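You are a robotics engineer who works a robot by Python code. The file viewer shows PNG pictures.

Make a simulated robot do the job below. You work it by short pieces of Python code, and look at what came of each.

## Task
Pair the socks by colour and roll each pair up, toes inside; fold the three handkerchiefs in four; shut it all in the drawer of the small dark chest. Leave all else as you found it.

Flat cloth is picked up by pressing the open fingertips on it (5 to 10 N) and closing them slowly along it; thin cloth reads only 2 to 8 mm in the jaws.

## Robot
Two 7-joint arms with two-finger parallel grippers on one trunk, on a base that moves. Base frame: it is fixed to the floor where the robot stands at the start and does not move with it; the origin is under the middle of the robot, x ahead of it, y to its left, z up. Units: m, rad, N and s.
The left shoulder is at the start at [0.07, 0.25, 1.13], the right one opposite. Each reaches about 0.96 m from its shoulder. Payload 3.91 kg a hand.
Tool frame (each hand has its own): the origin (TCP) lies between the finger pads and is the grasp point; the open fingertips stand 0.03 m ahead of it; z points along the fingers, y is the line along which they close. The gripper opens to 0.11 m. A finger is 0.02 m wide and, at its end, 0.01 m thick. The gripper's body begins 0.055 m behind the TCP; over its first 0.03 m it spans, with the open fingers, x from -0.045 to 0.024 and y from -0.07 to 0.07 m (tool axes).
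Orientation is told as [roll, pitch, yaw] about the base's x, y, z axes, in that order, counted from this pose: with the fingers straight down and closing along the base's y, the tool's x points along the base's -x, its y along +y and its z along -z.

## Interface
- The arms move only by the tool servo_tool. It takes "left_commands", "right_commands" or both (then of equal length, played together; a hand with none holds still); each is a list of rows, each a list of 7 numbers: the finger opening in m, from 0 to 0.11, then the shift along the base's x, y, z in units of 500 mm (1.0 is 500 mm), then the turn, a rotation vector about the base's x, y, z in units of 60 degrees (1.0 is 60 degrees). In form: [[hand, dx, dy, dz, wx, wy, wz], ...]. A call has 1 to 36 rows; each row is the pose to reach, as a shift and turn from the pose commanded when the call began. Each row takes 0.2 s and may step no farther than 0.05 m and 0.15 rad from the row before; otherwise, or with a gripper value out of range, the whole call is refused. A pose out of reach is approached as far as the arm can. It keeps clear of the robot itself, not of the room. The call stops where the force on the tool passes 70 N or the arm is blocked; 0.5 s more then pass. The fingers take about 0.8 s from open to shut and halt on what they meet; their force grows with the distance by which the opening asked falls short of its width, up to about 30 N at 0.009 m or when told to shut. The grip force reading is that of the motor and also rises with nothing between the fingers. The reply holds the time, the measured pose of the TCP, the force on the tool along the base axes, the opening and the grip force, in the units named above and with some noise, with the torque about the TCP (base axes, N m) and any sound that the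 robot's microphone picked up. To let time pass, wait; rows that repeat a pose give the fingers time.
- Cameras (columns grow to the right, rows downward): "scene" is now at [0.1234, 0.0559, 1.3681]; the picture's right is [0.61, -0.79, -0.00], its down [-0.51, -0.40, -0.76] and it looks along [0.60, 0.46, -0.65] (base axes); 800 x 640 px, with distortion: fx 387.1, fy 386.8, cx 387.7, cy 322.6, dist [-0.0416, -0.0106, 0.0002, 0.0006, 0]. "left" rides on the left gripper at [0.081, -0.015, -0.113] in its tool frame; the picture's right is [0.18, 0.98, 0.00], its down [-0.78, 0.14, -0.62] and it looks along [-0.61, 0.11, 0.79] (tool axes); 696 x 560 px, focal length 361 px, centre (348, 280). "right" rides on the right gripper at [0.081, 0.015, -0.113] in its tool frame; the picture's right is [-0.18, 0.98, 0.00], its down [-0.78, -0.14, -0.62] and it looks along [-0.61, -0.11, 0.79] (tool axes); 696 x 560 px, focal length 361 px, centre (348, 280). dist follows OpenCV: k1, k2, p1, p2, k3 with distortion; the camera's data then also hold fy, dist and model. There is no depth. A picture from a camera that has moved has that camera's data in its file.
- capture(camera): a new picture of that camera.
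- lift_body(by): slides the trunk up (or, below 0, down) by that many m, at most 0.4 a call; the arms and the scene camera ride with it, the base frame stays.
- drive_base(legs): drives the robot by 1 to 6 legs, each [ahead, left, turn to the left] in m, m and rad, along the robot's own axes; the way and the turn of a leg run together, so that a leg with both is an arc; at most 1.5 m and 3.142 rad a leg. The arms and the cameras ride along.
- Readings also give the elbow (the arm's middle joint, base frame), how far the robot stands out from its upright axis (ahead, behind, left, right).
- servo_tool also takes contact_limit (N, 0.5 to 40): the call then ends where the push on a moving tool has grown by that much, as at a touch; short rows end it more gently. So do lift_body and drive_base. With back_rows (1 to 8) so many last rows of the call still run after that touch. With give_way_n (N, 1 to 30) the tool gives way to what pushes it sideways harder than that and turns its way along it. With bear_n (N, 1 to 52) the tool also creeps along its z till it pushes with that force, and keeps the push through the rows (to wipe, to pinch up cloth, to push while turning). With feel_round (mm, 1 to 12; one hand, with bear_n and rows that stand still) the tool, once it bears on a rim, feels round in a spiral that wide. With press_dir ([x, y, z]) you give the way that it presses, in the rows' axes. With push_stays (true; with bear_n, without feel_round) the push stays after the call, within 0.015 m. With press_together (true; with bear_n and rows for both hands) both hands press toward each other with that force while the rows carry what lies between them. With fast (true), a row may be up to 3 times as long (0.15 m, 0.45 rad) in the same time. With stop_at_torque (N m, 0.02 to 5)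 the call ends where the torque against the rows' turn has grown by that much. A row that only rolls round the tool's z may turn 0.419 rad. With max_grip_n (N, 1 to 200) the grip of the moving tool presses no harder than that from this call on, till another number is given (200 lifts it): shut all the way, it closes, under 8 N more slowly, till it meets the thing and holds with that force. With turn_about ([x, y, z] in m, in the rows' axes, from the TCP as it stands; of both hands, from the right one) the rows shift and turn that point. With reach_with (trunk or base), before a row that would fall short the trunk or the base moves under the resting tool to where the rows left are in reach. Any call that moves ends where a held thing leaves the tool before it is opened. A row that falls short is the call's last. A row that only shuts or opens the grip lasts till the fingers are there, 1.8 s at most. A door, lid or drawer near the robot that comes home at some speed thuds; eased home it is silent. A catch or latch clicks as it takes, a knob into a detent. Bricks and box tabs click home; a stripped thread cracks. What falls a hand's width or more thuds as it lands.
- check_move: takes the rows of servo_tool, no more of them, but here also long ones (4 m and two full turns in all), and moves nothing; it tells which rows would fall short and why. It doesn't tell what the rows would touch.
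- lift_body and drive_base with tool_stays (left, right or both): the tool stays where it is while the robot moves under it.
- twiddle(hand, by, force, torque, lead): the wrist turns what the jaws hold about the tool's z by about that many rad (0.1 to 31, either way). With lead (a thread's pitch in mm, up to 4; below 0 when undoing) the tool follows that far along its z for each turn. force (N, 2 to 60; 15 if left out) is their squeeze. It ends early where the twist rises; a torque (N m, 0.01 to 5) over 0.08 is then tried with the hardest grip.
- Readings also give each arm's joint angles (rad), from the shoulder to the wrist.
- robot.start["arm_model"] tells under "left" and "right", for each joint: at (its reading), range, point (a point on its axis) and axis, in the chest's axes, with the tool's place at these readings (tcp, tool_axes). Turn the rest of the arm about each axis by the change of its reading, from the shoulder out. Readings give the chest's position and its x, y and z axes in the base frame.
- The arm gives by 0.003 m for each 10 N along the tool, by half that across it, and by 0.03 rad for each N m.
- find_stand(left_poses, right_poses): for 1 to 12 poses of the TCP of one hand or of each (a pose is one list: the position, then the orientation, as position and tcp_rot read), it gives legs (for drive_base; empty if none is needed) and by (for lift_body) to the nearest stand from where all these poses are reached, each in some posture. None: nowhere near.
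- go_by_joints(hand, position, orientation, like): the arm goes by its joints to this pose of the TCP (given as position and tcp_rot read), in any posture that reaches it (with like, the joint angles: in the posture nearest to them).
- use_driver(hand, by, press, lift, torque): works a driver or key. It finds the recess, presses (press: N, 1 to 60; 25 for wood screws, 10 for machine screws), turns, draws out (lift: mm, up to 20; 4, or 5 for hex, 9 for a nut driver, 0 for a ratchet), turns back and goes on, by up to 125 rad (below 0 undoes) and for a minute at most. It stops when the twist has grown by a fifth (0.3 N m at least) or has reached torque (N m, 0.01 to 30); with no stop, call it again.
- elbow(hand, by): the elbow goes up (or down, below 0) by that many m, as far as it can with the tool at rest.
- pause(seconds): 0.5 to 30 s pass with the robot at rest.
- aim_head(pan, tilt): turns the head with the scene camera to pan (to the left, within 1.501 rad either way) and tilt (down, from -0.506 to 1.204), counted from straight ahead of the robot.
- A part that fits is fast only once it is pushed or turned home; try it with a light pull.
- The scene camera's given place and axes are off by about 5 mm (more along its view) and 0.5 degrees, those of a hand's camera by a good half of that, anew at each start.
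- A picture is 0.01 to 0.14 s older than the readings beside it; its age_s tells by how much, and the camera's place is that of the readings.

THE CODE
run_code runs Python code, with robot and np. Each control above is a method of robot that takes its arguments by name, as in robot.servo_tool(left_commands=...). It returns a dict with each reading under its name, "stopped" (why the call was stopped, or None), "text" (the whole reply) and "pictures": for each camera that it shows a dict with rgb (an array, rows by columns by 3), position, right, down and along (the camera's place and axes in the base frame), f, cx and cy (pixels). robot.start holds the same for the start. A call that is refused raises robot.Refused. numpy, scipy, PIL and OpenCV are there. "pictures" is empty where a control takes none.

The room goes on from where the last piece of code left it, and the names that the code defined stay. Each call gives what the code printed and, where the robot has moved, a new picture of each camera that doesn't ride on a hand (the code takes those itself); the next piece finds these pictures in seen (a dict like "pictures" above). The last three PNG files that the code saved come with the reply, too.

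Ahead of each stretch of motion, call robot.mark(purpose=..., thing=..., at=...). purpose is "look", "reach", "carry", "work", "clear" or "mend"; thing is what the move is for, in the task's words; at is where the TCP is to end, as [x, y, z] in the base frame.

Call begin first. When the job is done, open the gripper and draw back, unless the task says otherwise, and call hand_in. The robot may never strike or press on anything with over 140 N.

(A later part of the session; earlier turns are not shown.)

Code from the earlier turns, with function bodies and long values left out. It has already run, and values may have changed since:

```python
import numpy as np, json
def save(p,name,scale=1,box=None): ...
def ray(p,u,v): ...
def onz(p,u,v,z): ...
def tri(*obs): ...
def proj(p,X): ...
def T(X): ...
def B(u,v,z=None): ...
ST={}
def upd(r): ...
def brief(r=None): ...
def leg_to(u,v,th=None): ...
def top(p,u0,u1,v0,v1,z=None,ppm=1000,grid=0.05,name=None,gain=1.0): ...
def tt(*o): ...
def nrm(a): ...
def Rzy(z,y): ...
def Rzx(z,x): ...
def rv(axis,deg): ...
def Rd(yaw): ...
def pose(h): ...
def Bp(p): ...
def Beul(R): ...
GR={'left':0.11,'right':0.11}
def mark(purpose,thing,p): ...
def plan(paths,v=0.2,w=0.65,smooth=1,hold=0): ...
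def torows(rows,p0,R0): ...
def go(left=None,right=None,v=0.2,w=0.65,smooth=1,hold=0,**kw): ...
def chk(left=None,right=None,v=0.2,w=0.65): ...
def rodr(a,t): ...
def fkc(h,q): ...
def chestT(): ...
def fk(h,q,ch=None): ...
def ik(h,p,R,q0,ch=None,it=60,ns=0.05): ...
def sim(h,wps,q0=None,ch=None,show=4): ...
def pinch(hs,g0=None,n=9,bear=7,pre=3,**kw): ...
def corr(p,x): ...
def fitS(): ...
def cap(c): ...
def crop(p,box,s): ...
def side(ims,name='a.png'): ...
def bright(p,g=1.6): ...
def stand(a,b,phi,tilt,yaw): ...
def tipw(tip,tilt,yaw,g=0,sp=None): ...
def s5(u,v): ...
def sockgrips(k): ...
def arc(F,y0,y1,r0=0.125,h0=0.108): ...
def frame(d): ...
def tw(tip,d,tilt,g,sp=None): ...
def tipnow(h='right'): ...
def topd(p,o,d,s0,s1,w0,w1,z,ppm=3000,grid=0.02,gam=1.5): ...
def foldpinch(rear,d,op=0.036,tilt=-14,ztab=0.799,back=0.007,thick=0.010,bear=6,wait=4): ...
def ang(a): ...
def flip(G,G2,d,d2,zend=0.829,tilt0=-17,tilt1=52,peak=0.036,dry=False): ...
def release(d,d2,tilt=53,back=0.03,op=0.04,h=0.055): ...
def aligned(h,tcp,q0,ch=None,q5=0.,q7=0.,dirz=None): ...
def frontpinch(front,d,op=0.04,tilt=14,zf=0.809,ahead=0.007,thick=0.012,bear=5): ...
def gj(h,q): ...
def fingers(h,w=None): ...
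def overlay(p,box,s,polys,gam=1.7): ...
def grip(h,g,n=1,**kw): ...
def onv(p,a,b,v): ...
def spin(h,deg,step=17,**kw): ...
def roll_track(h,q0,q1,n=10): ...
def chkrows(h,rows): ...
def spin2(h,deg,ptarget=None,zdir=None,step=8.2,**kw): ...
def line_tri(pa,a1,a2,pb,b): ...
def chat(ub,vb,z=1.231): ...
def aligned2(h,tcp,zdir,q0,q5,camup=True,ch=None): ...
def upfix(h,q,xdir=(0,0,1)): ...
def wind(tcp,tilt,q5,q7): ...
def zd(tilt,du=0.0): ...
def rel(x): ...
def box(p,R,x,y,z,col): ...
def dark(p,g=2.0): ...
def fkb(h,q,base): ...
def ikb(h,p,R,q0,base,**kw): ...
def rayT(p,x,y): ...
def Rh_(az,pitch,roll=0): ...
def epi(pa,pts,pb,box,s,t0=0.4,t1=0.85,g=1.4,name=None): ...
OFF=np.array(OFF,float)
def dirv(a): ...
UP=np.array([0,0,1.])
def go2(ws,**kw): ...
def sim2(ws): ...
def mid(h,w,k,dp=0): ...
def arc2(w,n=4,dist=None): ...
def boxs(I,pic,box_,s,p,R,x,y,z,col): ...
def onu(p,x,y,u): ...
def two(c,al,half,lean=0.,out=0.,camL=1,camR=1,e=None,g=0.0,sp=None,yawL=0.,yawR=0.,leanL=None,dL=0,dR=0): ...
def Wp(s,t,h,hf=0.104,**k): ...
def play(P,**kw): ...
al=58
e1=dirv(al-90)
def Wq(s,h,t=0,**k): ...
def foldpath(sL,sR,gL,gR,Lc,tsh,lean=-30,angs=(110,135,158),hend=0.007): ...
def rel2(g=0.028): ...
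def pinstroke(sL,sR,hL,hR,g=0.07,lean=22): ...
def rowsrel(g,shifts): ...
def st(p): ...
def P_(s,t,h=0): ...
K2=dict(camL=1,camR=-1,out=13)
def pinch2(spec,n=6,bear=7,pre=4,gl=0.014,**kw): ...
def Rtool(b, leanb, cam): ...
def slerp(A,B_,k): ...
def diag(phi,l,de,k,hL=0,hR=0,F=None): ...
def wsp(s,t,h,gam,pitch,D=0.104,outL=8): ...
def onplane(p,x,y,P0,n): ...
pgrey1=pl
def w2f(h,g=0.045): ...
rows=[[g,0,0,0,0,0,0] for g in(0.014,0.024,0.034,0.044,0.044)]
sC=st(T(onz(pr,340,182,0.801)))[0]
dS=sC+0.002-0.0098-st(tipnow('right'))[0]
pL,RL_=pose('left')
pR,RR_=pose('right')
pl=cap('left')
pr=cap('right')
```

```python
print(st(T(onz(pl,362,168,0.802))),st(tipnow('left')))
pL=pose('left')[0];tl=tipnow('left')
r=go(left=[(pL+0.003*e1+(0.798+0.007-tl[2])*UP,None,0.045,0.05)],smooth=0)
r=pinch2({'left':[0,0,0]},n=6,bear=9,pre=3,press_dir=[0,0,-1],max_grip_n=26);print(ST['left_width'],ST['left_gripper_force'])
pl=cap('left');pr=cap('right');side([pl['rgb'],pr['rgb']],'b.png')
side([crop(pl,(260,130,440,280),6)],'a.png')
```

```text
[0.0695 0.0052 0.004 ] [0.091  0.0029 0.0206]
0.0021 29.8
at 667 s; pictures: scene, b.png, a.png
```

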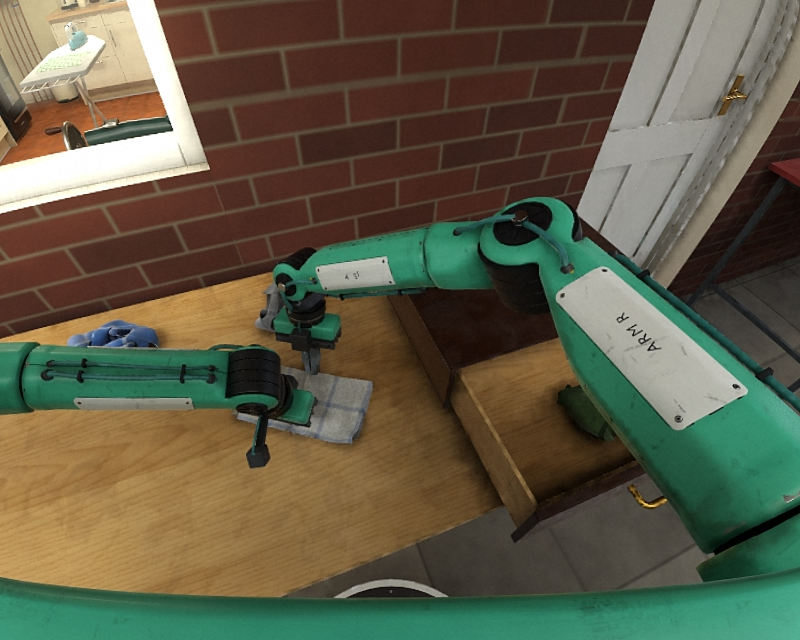

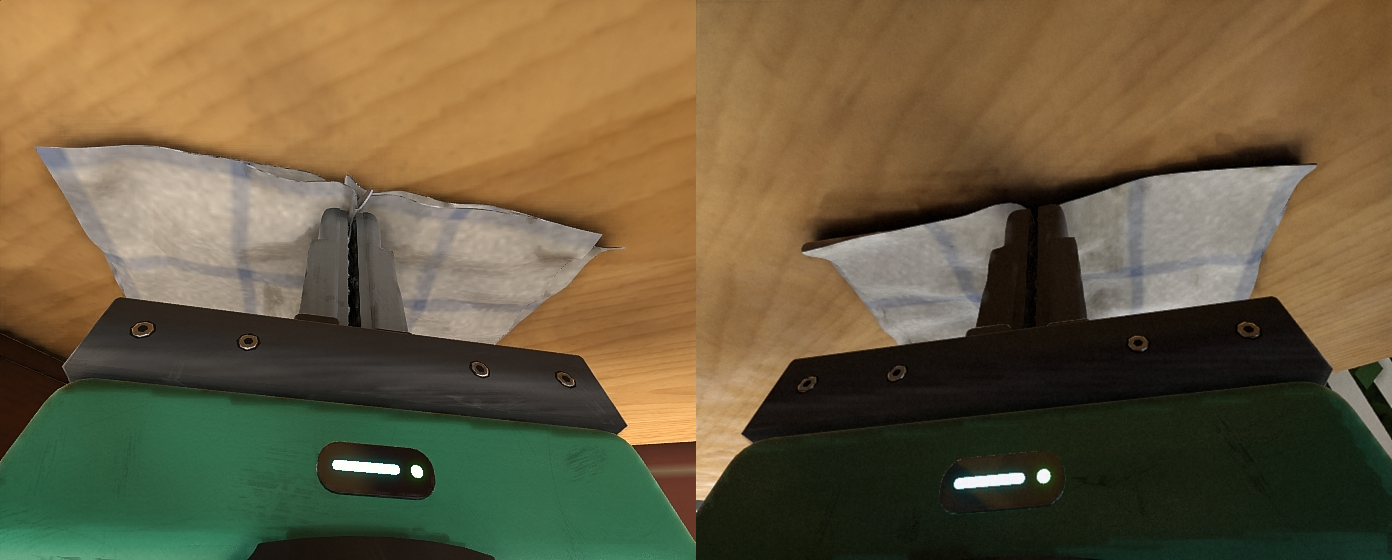

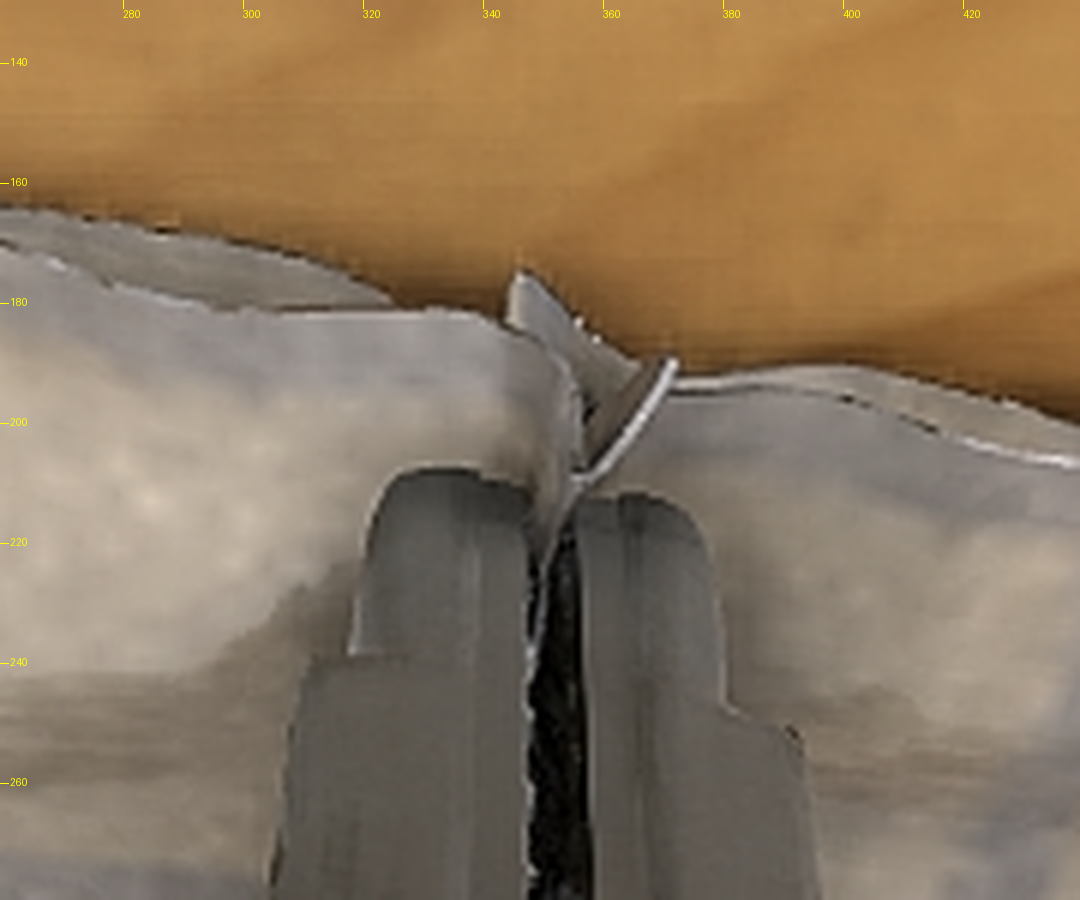

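```python
cc=(tipnow('left')+OFF+tipnow('right'))/2;hq=np.linalg.norm((tipnow('left')+OFF-tipnow('right'))[:2])/2;print(st(cc),hq)
sq=st(cc)
mark('work','white handkerchief',pose('right')[0]+0.13*UP)
r=go2([two(P_(sq[0],sq[1],0.035),al+90,hq,**K2)],v=0.06);print(ST['left_width'],ST['left_force'],ST['right_force'])
pl=cap('left');pr=cap('right');side([pl['rgb'],pr['rgb']],'b.png')
side([crop(pl,(240,110,460,280),5)],'a.png')
```

```text
[ 0.1401 -0.0054  0.0114] 0.05311746924814805
0.0021 [0.8, -0.5, -0.2] [-0.5, 0.0, -0.1]
at 668 s; pictures: scene, b.png, a.png
```

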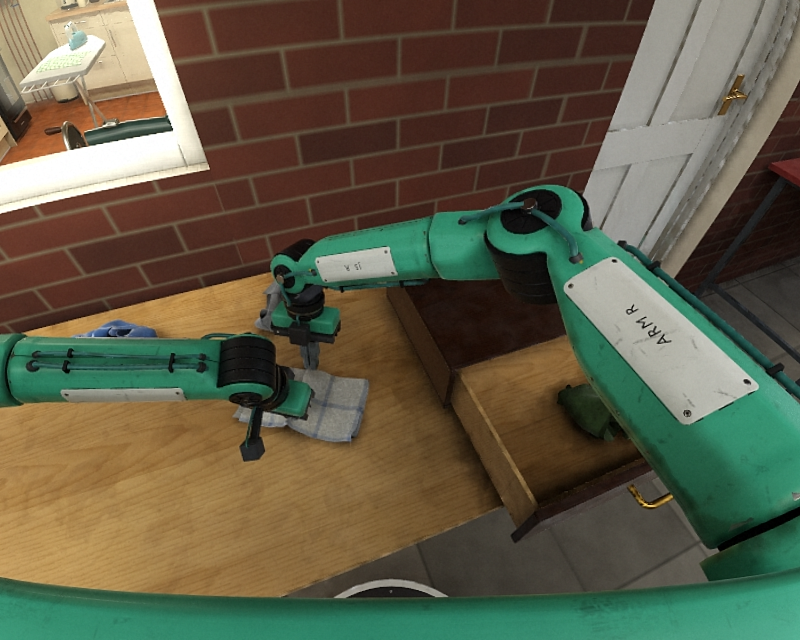

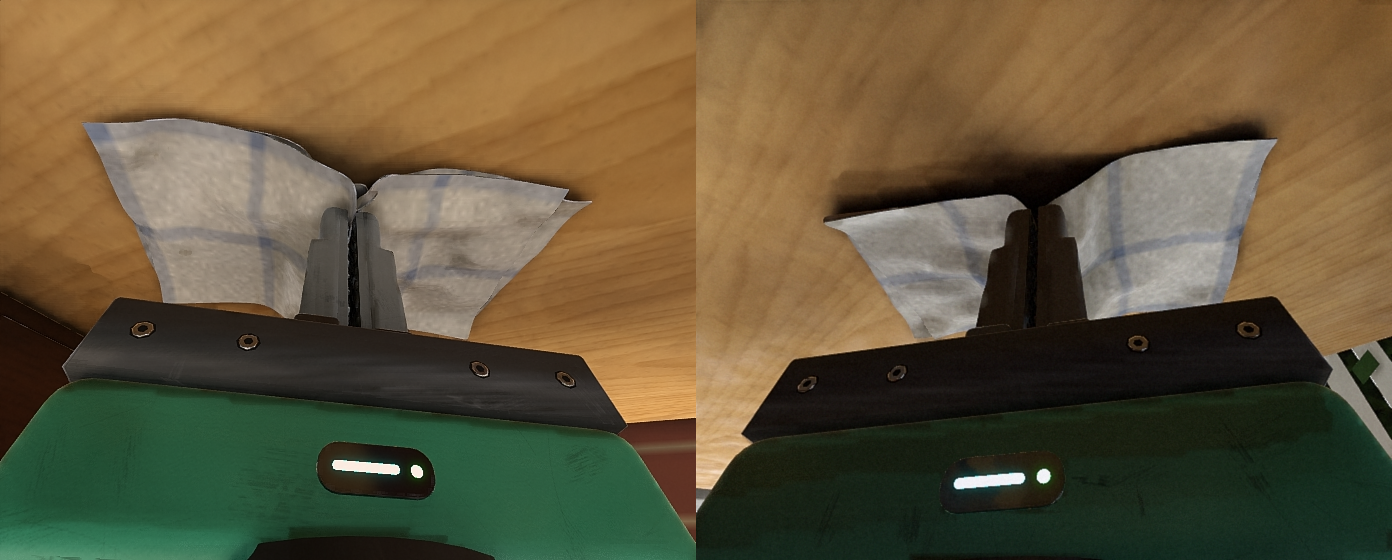

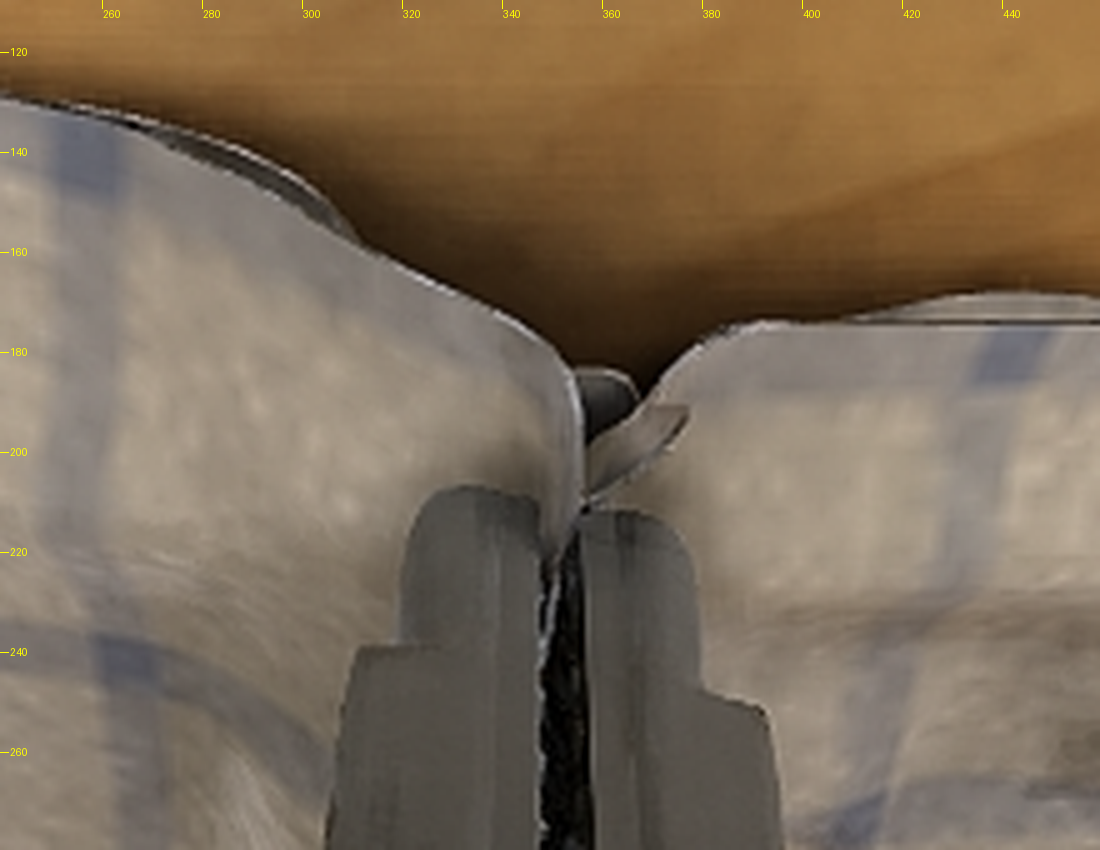

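```python
r=go2([two(P_(sq[0],sq[1],0.08),al+90,hq,**K2)],v=0.08)
pl=cap('left');a=crop(pl,(200,60,500,280),3)
side([a],'a.png')
```

```text
at 670 s; pictures: scene, a.png
```

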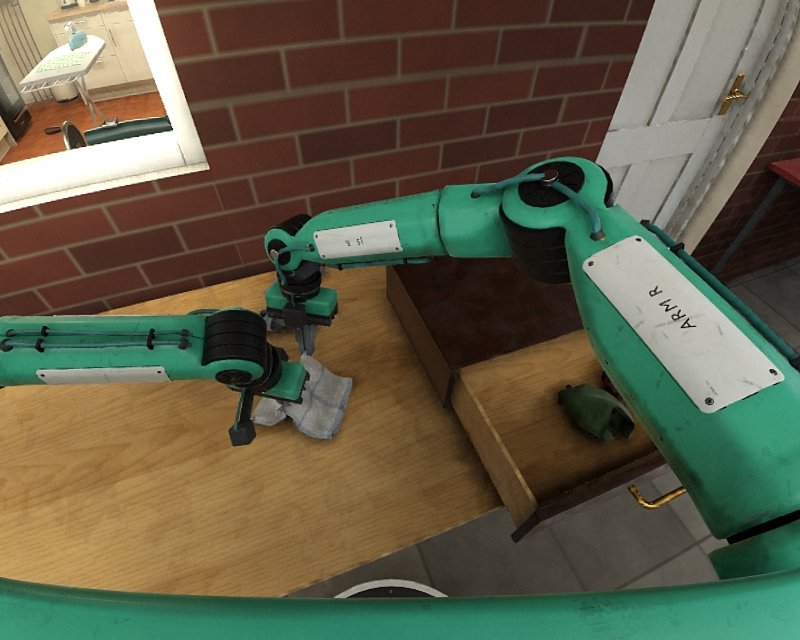

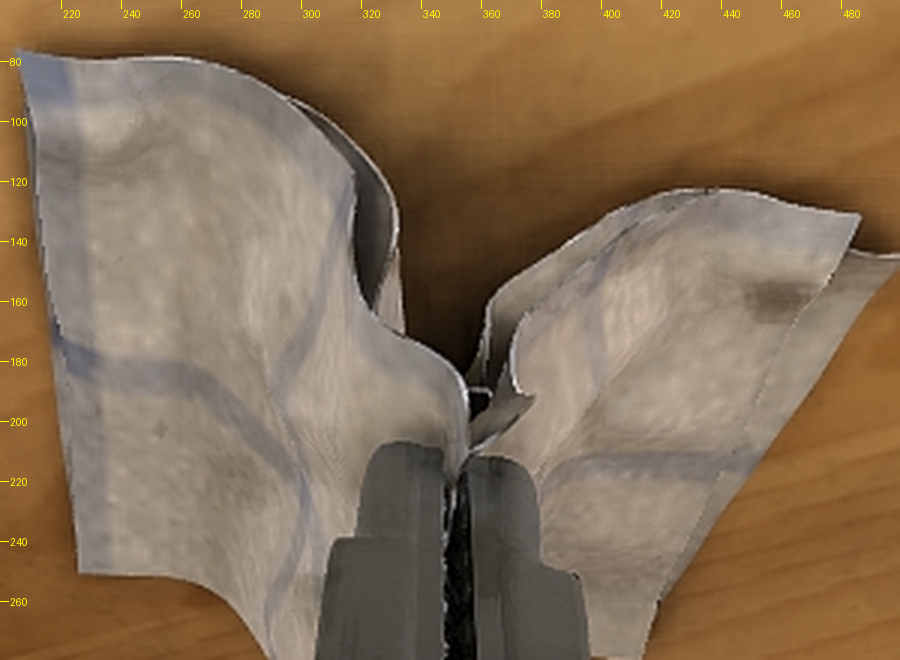

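```python
ZF=0.828
def wd(u,z,v=0.447,lean=0,hq_=None,g=0.0):
    hq_=hq if hq_ is None else hq_;W={}
    for h,s,o in(('left',1,9),('right',-1,17)):
        W[h]=two([u,v,z],90,hq_,camL=1,camR=-1,out=o,lean=lean,g=g)[h]
    return W
cS=P_(sq[0],sq[1],0)
carry=[two(P_(sq[0],sq[1],0.165),al+90,hq,**K2),two([0.25,0.72,1.045],125,hq,**K2),two([0.17,0.59,1.065],102,hq,**K2),wd(0.15,1.06),wd(0.155,0.985)]
layd=[wd(0.162,ZF+0.125),wd(0.125,ZF+0.097),wd(0.09,ZF+0.062),wd(0.06,ZF+0.034),wd(0.04,ZF+0.02)]
sim2(carry+layd)
```

```text
left
   [0.266 0.826 0.99 ] q [ 1.46  0.89 -1.62  2.27  1.22 -1.43  1.21] err 0.000 0.00 elb [0.27 1.22 1.2 ]
   [0.226 0.772 1.072] q [ 1.62  0.75 -1.53  2.28  1.46 -1.46  0.93] err 0.000 0.00 elb [0.3  1.17 1.25]
   [0.168 0.652 1.092] q [ 1.67  0.4  -1.53  2.11  1.54 -1.42  0.72] err 0.000 0.00 elb [0.32 1.03 1.27]
   [0.16  0.508 1.088] q [ 1.68  0.03 -1.56  1.66  1.61 -1.43  0.42] err 0.000 0.00 elb [0.29 0.88 1.27]
   [0.166 0.508 1.013] q [ 1.58  0.03 -1.66  1.66  1.51 -1.34  0.42] err 0.000 0.00 elb [0.29 0.88 1.23]
   [0.173 0.508 0.981] q [ 1.53  0.03 -1.69  1.63  1.46 -1.31  0.4 ] err 0.000 0.00 elb [0.29 0.89 1.21]
   [0.136 0.508 0.953] q [ 1.49 -0.   -1.72  1.68  1.39 -1.29  0.49] err 0.000 0.00 elb [0.29 0.87 1.19]
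   [0.1   0.508 0.918] q [ 1.42 -0.05 -1.76  1.7   1.31 -1.28  0.57] err 0.000 0.00 elb [0.28 0.86 1.17]
   [0.07  0.508 0.89 ] q [ 1.36 -0.08 -1.79  1.71  1.24 -1.28  0.64] err 0.000 0.00 elb [0.26 0.85 1.14]
   [0.05  0.508 0.876] q [ 1.32 -0.11 -1.81  1.71  1.19 -1.28  0.68] err 0.000 0.00 elb [0.26 0.84 1.13]
right
   [0.357 0.759 0.992] q [ 1.67 -0.11 -1.89  1.13 -1.11  1.37  1.35] err 0.000 0.00 elb [0.14 0.48 1.26]
   [0.284 0.671 1.074] q [ 1.83  0.24 -1.83  1.59 -1.1   1.31  1.84] err 0.000 0.00 elb [0.08 0.35 1.33]
   [0.182 0.531 1.094] q [ 1.92  0.72 -1.87  1.99 -1.17  1.28  2.18] err 0.000 0.00 elb [-0.06  0.22  1.33]
   [0.15  0.385 1.089] q [ 1.87  1.07 -1.84  1.95 -1.18  1.38  2.04] err 0.000 0.00 elb [-0.18  0.17  1.29]
   [0.155 0.385 1.014] q [ 1.72  1.06 -1.86  1.94 -1.29  1.26  2.02] err 0.000 0.00 elb [-0.17  0.17  1.26]
   [0.162 0.385 0.982] q [ 1.65  1.04 -1.86  1.9  -1.33  1.22  2.  ] err 0.000 0.00 elb [-0.16  0.17  1.24]
   [0.125 0.385 0.954] q [ 1.58  1.12 -1.84  1.99 -1.4   1.19  2.02] err 0.000 0.00 elb [-0.19  0.16  1.23]
   [0.09  0.385 0.919] q [ 1.48  1.18 -1.84  2.05 -1.49  1.14  2.02] err 0.000 0.00 elb [-0.22  0.16  1.21]
   [0.06  0.385 0.891] q [ 1.39  1.24 -1.82  2.1  -1.57  1.09  2.02] err 0.000 0.00 elb [-0.24  0.16  1.2 ]
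   [0.04  0.385 0.877] q [ 1.33  1.27 -1.82  2.12 -1.61  1.07  2.01] err 0.000 0.00 elb [-0.26  0.16  1.19]
at 670 s; pictures: none, as the robot has not moved
```

```python
mark('carry','white handkerchief',layd[-1]['right'][0])
r=go2(carry[:1],v=0.12)
pl=cap('left');pr=cap('right');a=crop(pl,(230,40,470,280),3);b=crop({'rgb':np.clip(pr['rgb']*1.5,0,255)},(220,40,460,280),3);side([a,b],'a.png')
r=go2(carry[1:],v=0.16,w=0.5);brief()
ps=cap('scene');pl=cap('left');pr=cap('right');side([pl['rgb'],pr['rgb']],'b.png')
```

```text
t=676.4 stop=None base=[0.0374, 0.8489, 0.0] T=[-0.2339  0.8201] chestz=1.2322
 left: T=[0.1634 0.5031 1.0135] rot=[0.002, -0.162, -1.22] F=[2.6, -7.3, 0.5] w=0.0021 g=30.5 q=[1.532, 0.03, -1.606, 1.662, 1.456, -1.389, 0.421] elb=[0.2908 0.8839 1.2161]
 right: T=[0.1531 0.3843 1.0131] rot=[-0.002, -0.3, 1.927] F=[-1.8, 6.2, 0.0] w=0.0021 g=30.3 q=[1.951, 1.016, -2.149, 1.95, -1.19, 1.133, 1.972] elb=[-0.1694  0.1763  1.3062]
at 677 s; pictures: scene, a.png, b.png
```

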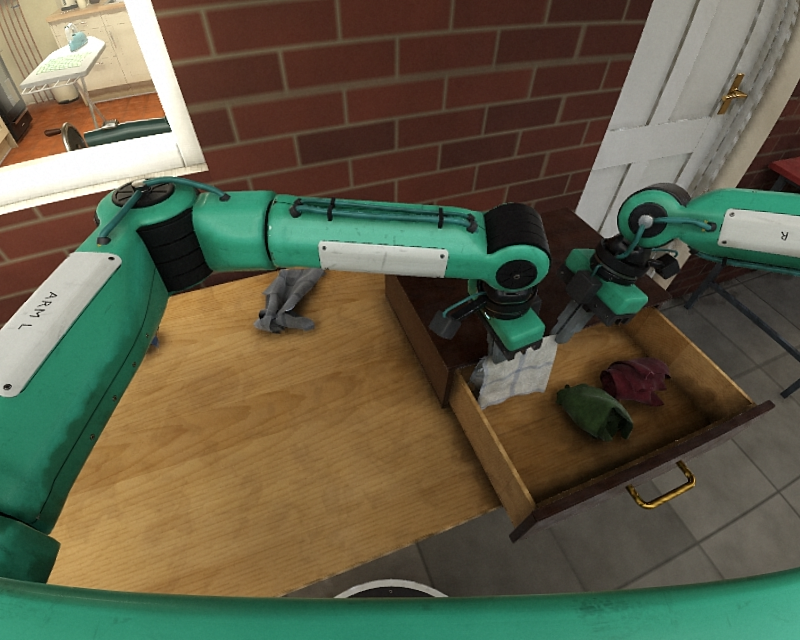

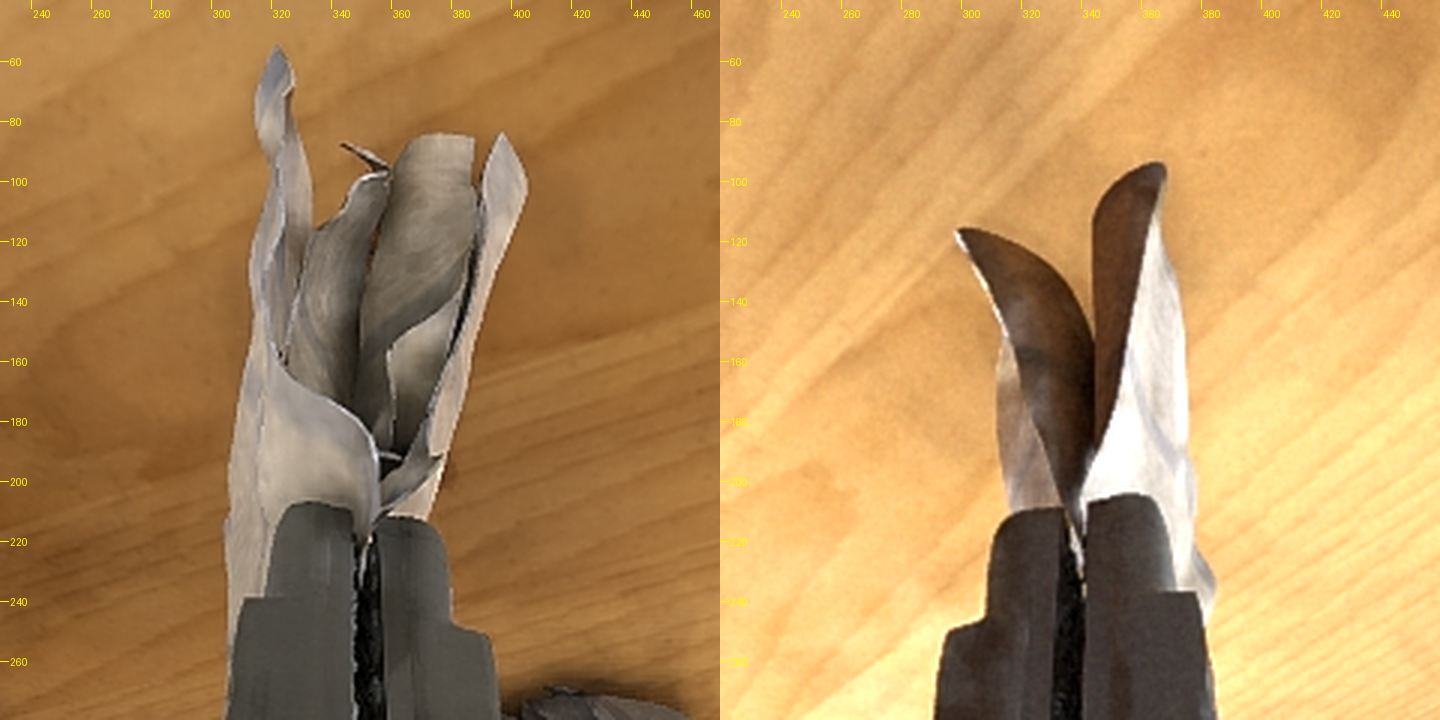

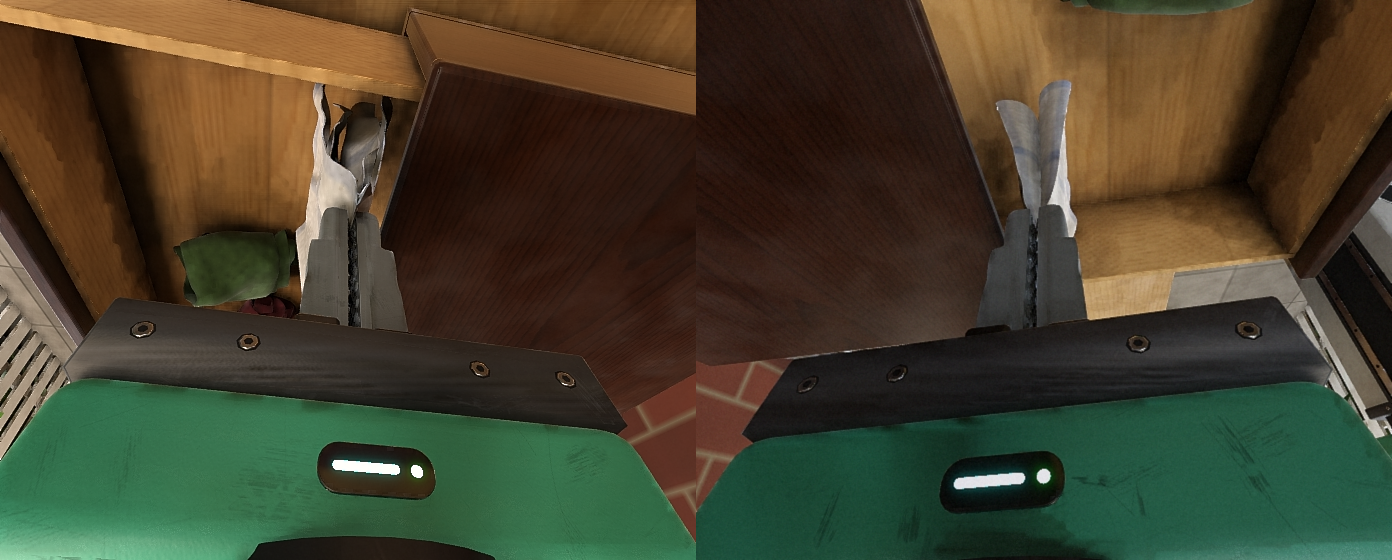

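```python
side([crop(ps,(440,300,660,460),6)],'a.png')
print(tt((pl,318,84),(ps,483,408)),tt((pr,362,82),(ps,544,390)))
print('wall foot R?',T(onz(pl,200,62,ZF)),'wall top',T(onz(pl,200,40,0.915)),T(onz(pl,200,28,0.915)))
print('green',T(onz(pl,245,232,ZF+0.02)),T(onz(pr,470,13,ZF+0.02)),T(onz(ps,558,402,ZF+0.02)))
print(tipnow('left'),tipnow('right'))
```

```text
(array([0.1384, 0.5147, 0.8698]), [0.0016, 0.0016]) (array([0.1341, 0.3919, 0.8626]), [0.0015, 0.0015])
wall foot R? [0.053  0.5008 0.828 ] wall top [0.0837 0.5413 0.915 ] [0.0843 0.5462 0.915 ]
green [0.0842 0.3663 0.848 ] [0.0667 0.3725 0.848 ] [0.1086 0.3738 0.848 ]
[0.1635 0.4983 0.9839] [0.1531 0.3931 0.9844]
at 677 s; pictures: a.png
```

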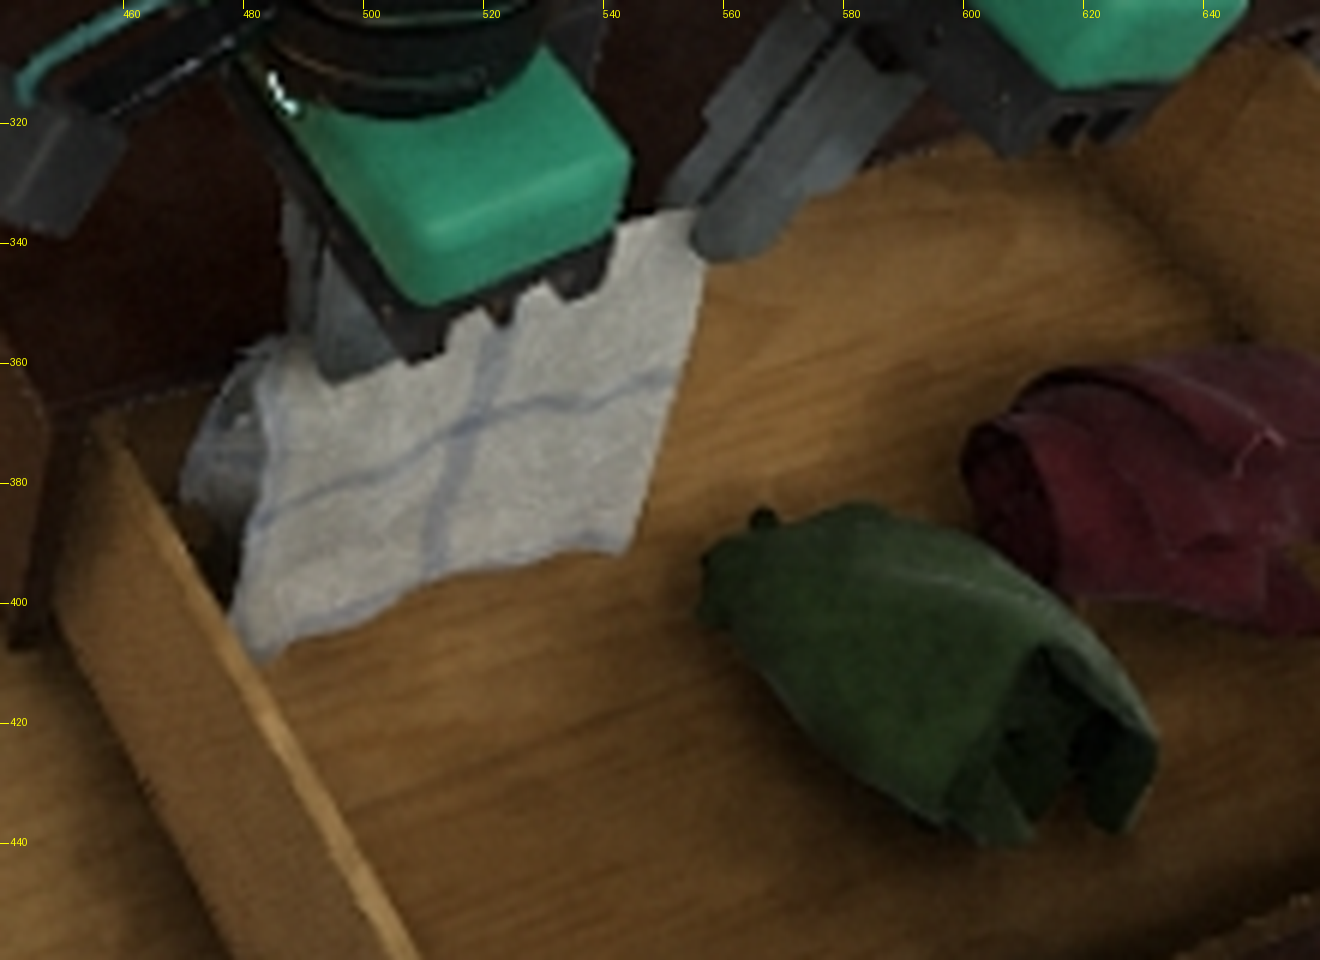

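```python
print(T(onz(pl,386,232,0.945)),T(onz(pr,297,225,0.945)))
hq2=hq-0.003;vv=0.443
layd=[wd(u,ZF+h,v=vv,hq_=hq2) for u,h in[(0.153,0.128),(0.151,0.116),(0.12,0.102),(0.088,0.07),(0.058,0.038),(0.036,0.02)]]
r=go2(layd,v=0.09);brief()
ps=cap('scene');pl=cap('left');pr=cap('right');side([pl['rgb'],pr['rgb']],'b.png')
side([crop(ps,(440,340,660,520),5)],'a.png')
```

```text
[0.1909 0.4693 0.945 ] [0.1857 0.4266 0.945 ]
t=680.5 stop=None base=[0.0374, 0.8489, 0.002] T=[-0.2339  0.8201] chestz=1.2311
 left: T=[0.0469 0.5017 0.8759] rot=[0.003, -0.157, -1.218] F=[1.9, -6.1, 0.0] w=0.0021 g=30.0 q=[1.342, -0.127, -1.82, 1.707, 1.203, -1.269, 0.695] elb=[0.2535 0.8317 1.1369]
 right: T=[0.0362 0.3846 0.8775] rot=[0.0, -0.298, 1.923] F=[-1.7, 5.3, -0.1] w=0.0021 g=30.4 q=[1.599, 1.251, -2.124, 2.14, -1.574, 0.979, 2.025] elb=[-0.251   0.1604  1.2248]
at 681 s; pictures: scene, b.png, a.png
```

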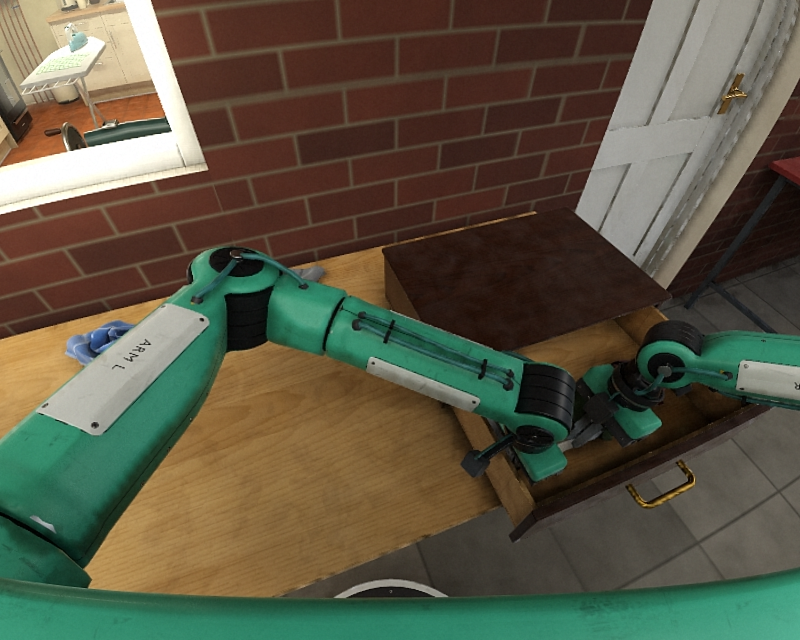

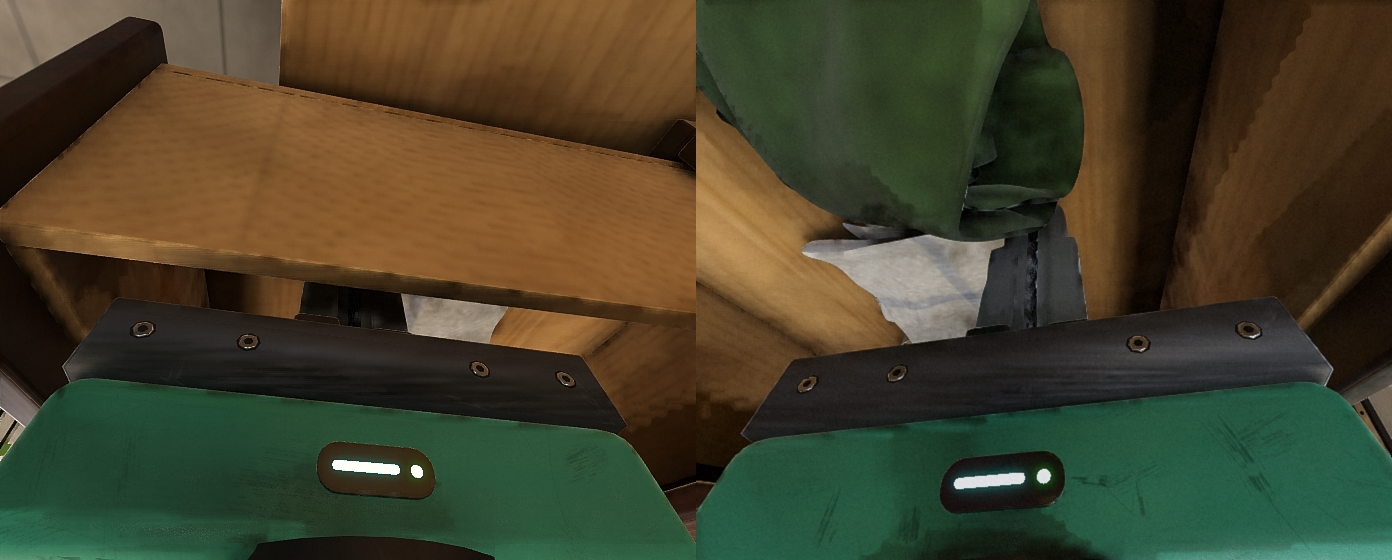

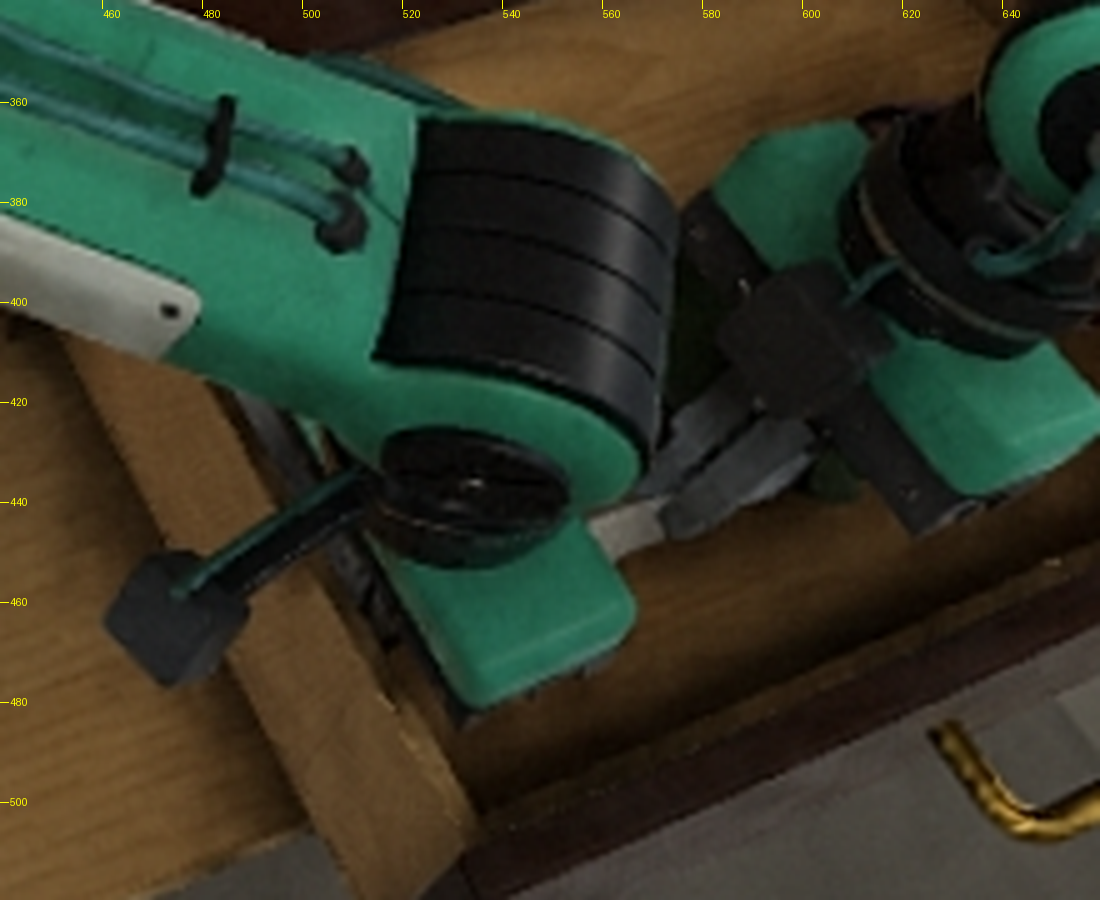

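```python
pL,RL_=pose('left');pR,RR_=pose('right');d=np.array([0,0.0015,0])
mark('clear','white handkerchief',pR+0.16*UP)
r=go(left=[(pL-d,None,0.0,0.03),(pL-d+0.003*UP-np.array([0.002,0,0]),None,0.022,0.02),(pL+0.05*UP,None,0.026,0.1),(pL+np.array([0.02,0.02,0.15]),None,0.03),(np.array([0.16,0.70,1.05]),None,0.04)],
     right=[(pR+d,None,0.0),(pR+d+0.003*UP-np.array([0.002,0,0]),None,0.022),(pR+0.05*UP,None,0.026),(pR+np.array([0.02,0.0,0.15]),None,0.03),(np.array([0.09,0.42,1.05]),None,0.04)]);brief()
ps=cap('scene');pl=cap('left');pr=cap('right');side([pl['rgb'],pr['rgb']],'b.png')
side([crop(ps,(440,340,660,520),6)],'a.png')
```

```text
t=684.4 stop=None base=[0.0374, 0.8489, 0.002] T=[-0.2339  0.8201] chestz=1.2347
 left: T=[0.1618 0.7044 1.0491] rot=[-0.002, -0.15, -1.213] F=[0.5, -0.5, 0.1] w=0.0402 g=0.0 q=[1.564, 0.504, -1.553, 2.217, 1.501, -1.454, 0.504] elb=[0.3171 1.0702 1.2331]
 right: T=[0.0913 0.4199 1.0491] rot=[0.004, -0.289, 1.921] F=[-0.4, -0.5, -0.1] w=0.0405 g=0.1 q=[1.871, 1.157, -1.925, 2.178, -1.278, 1.271, 2.162] elb=[-0.2177  0.1642  1.2809]
at 684 s; pictures: scene, b.png, a.png
```

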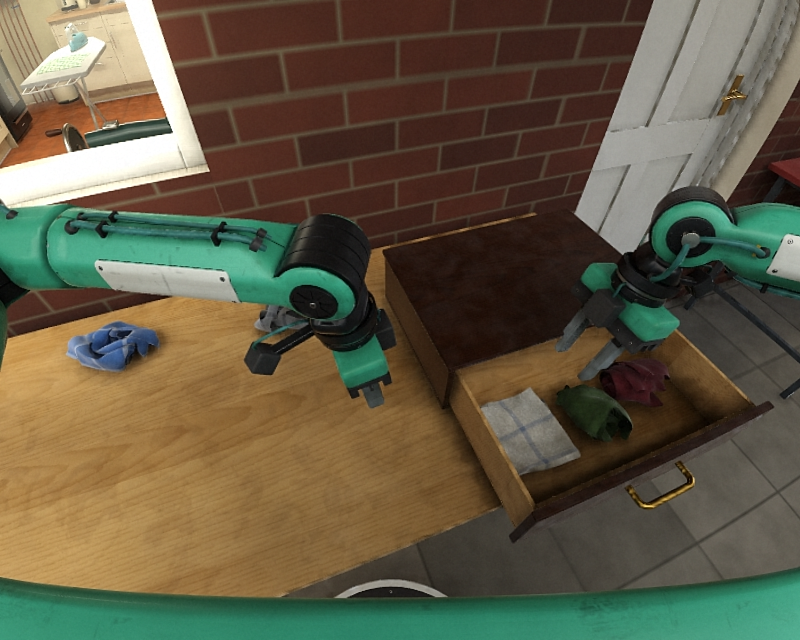

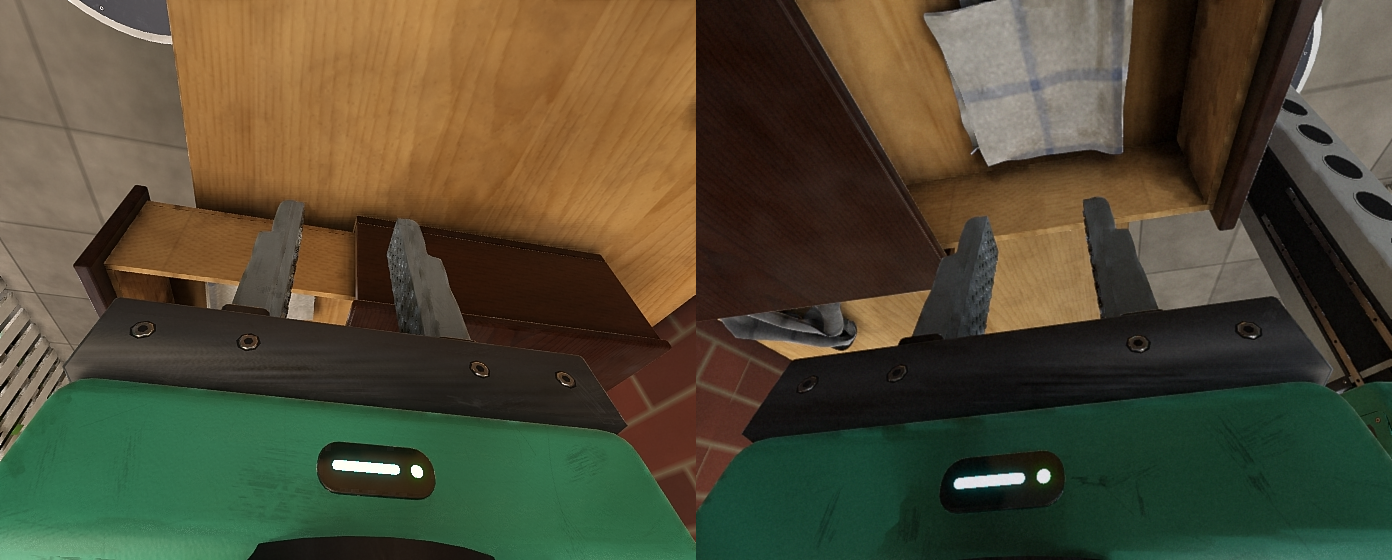

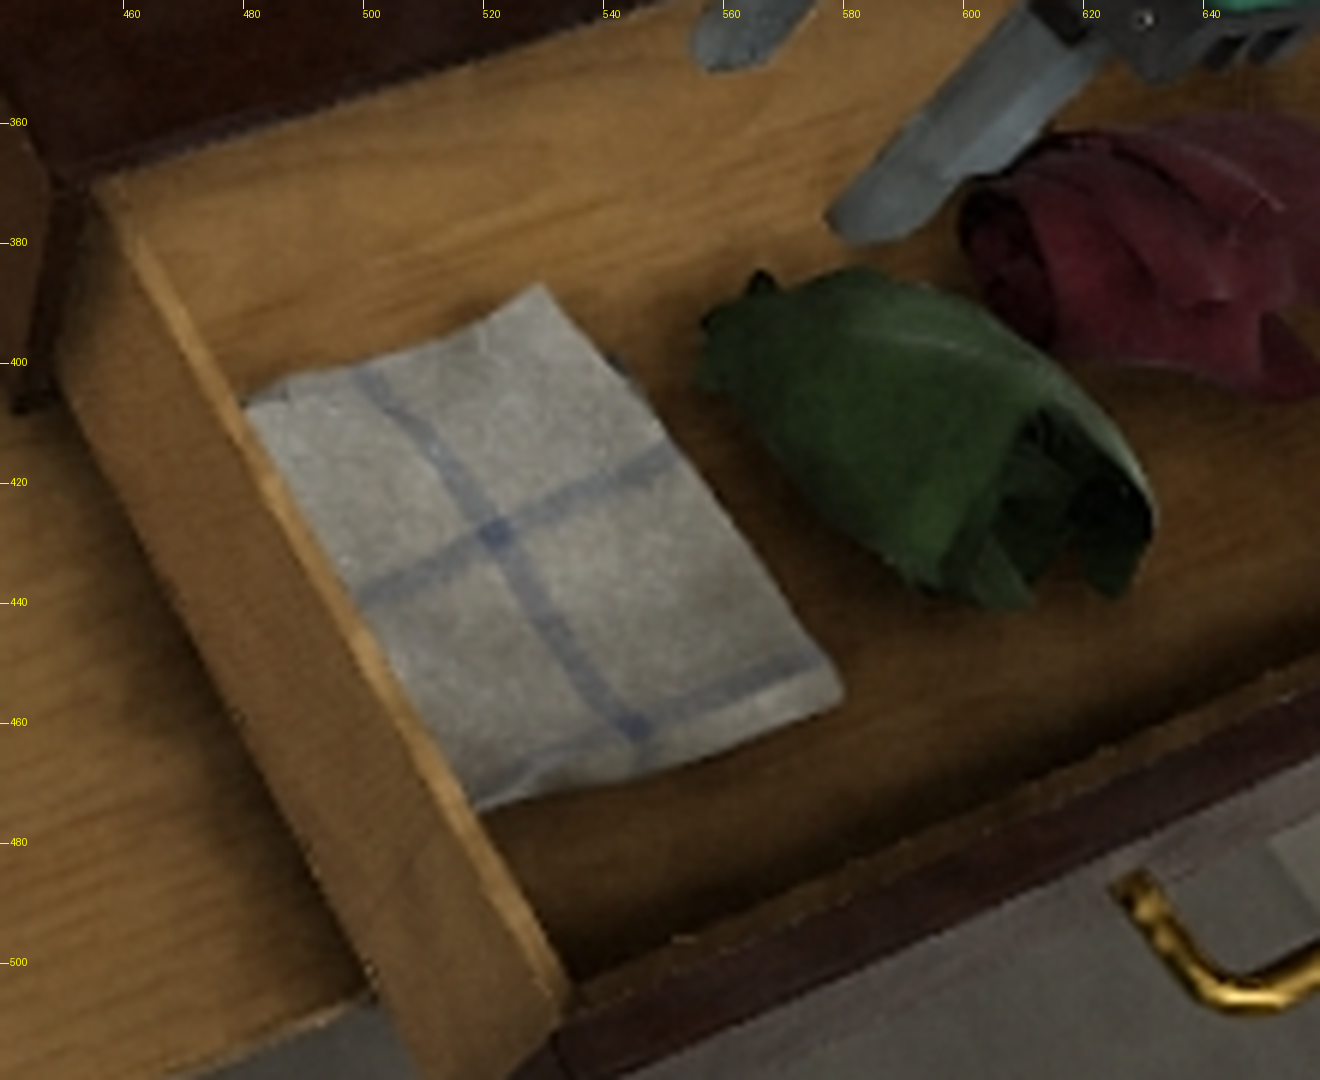

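```python
side([top(pr,-0.03,0.2,0.35,0.56,z=ZF+0.008,ppm=3500),top(ps,-0.03,0.2,0.35,0.56,z=ZF+0.008,ppm=3500)],'a.png')
side([crop({'rgb':np.clip(pgrey1['rgb']*1.5,0,255)},(340,0,600,200),5.5)],'b.png')
side([top(pgrey1,0.44,0.74,0.62,0.9,z=0.81,ppm=3500,gain=1.5)],'c.png')
```

```text
at 684 s; pictures: a.png, b.png, c.png
```

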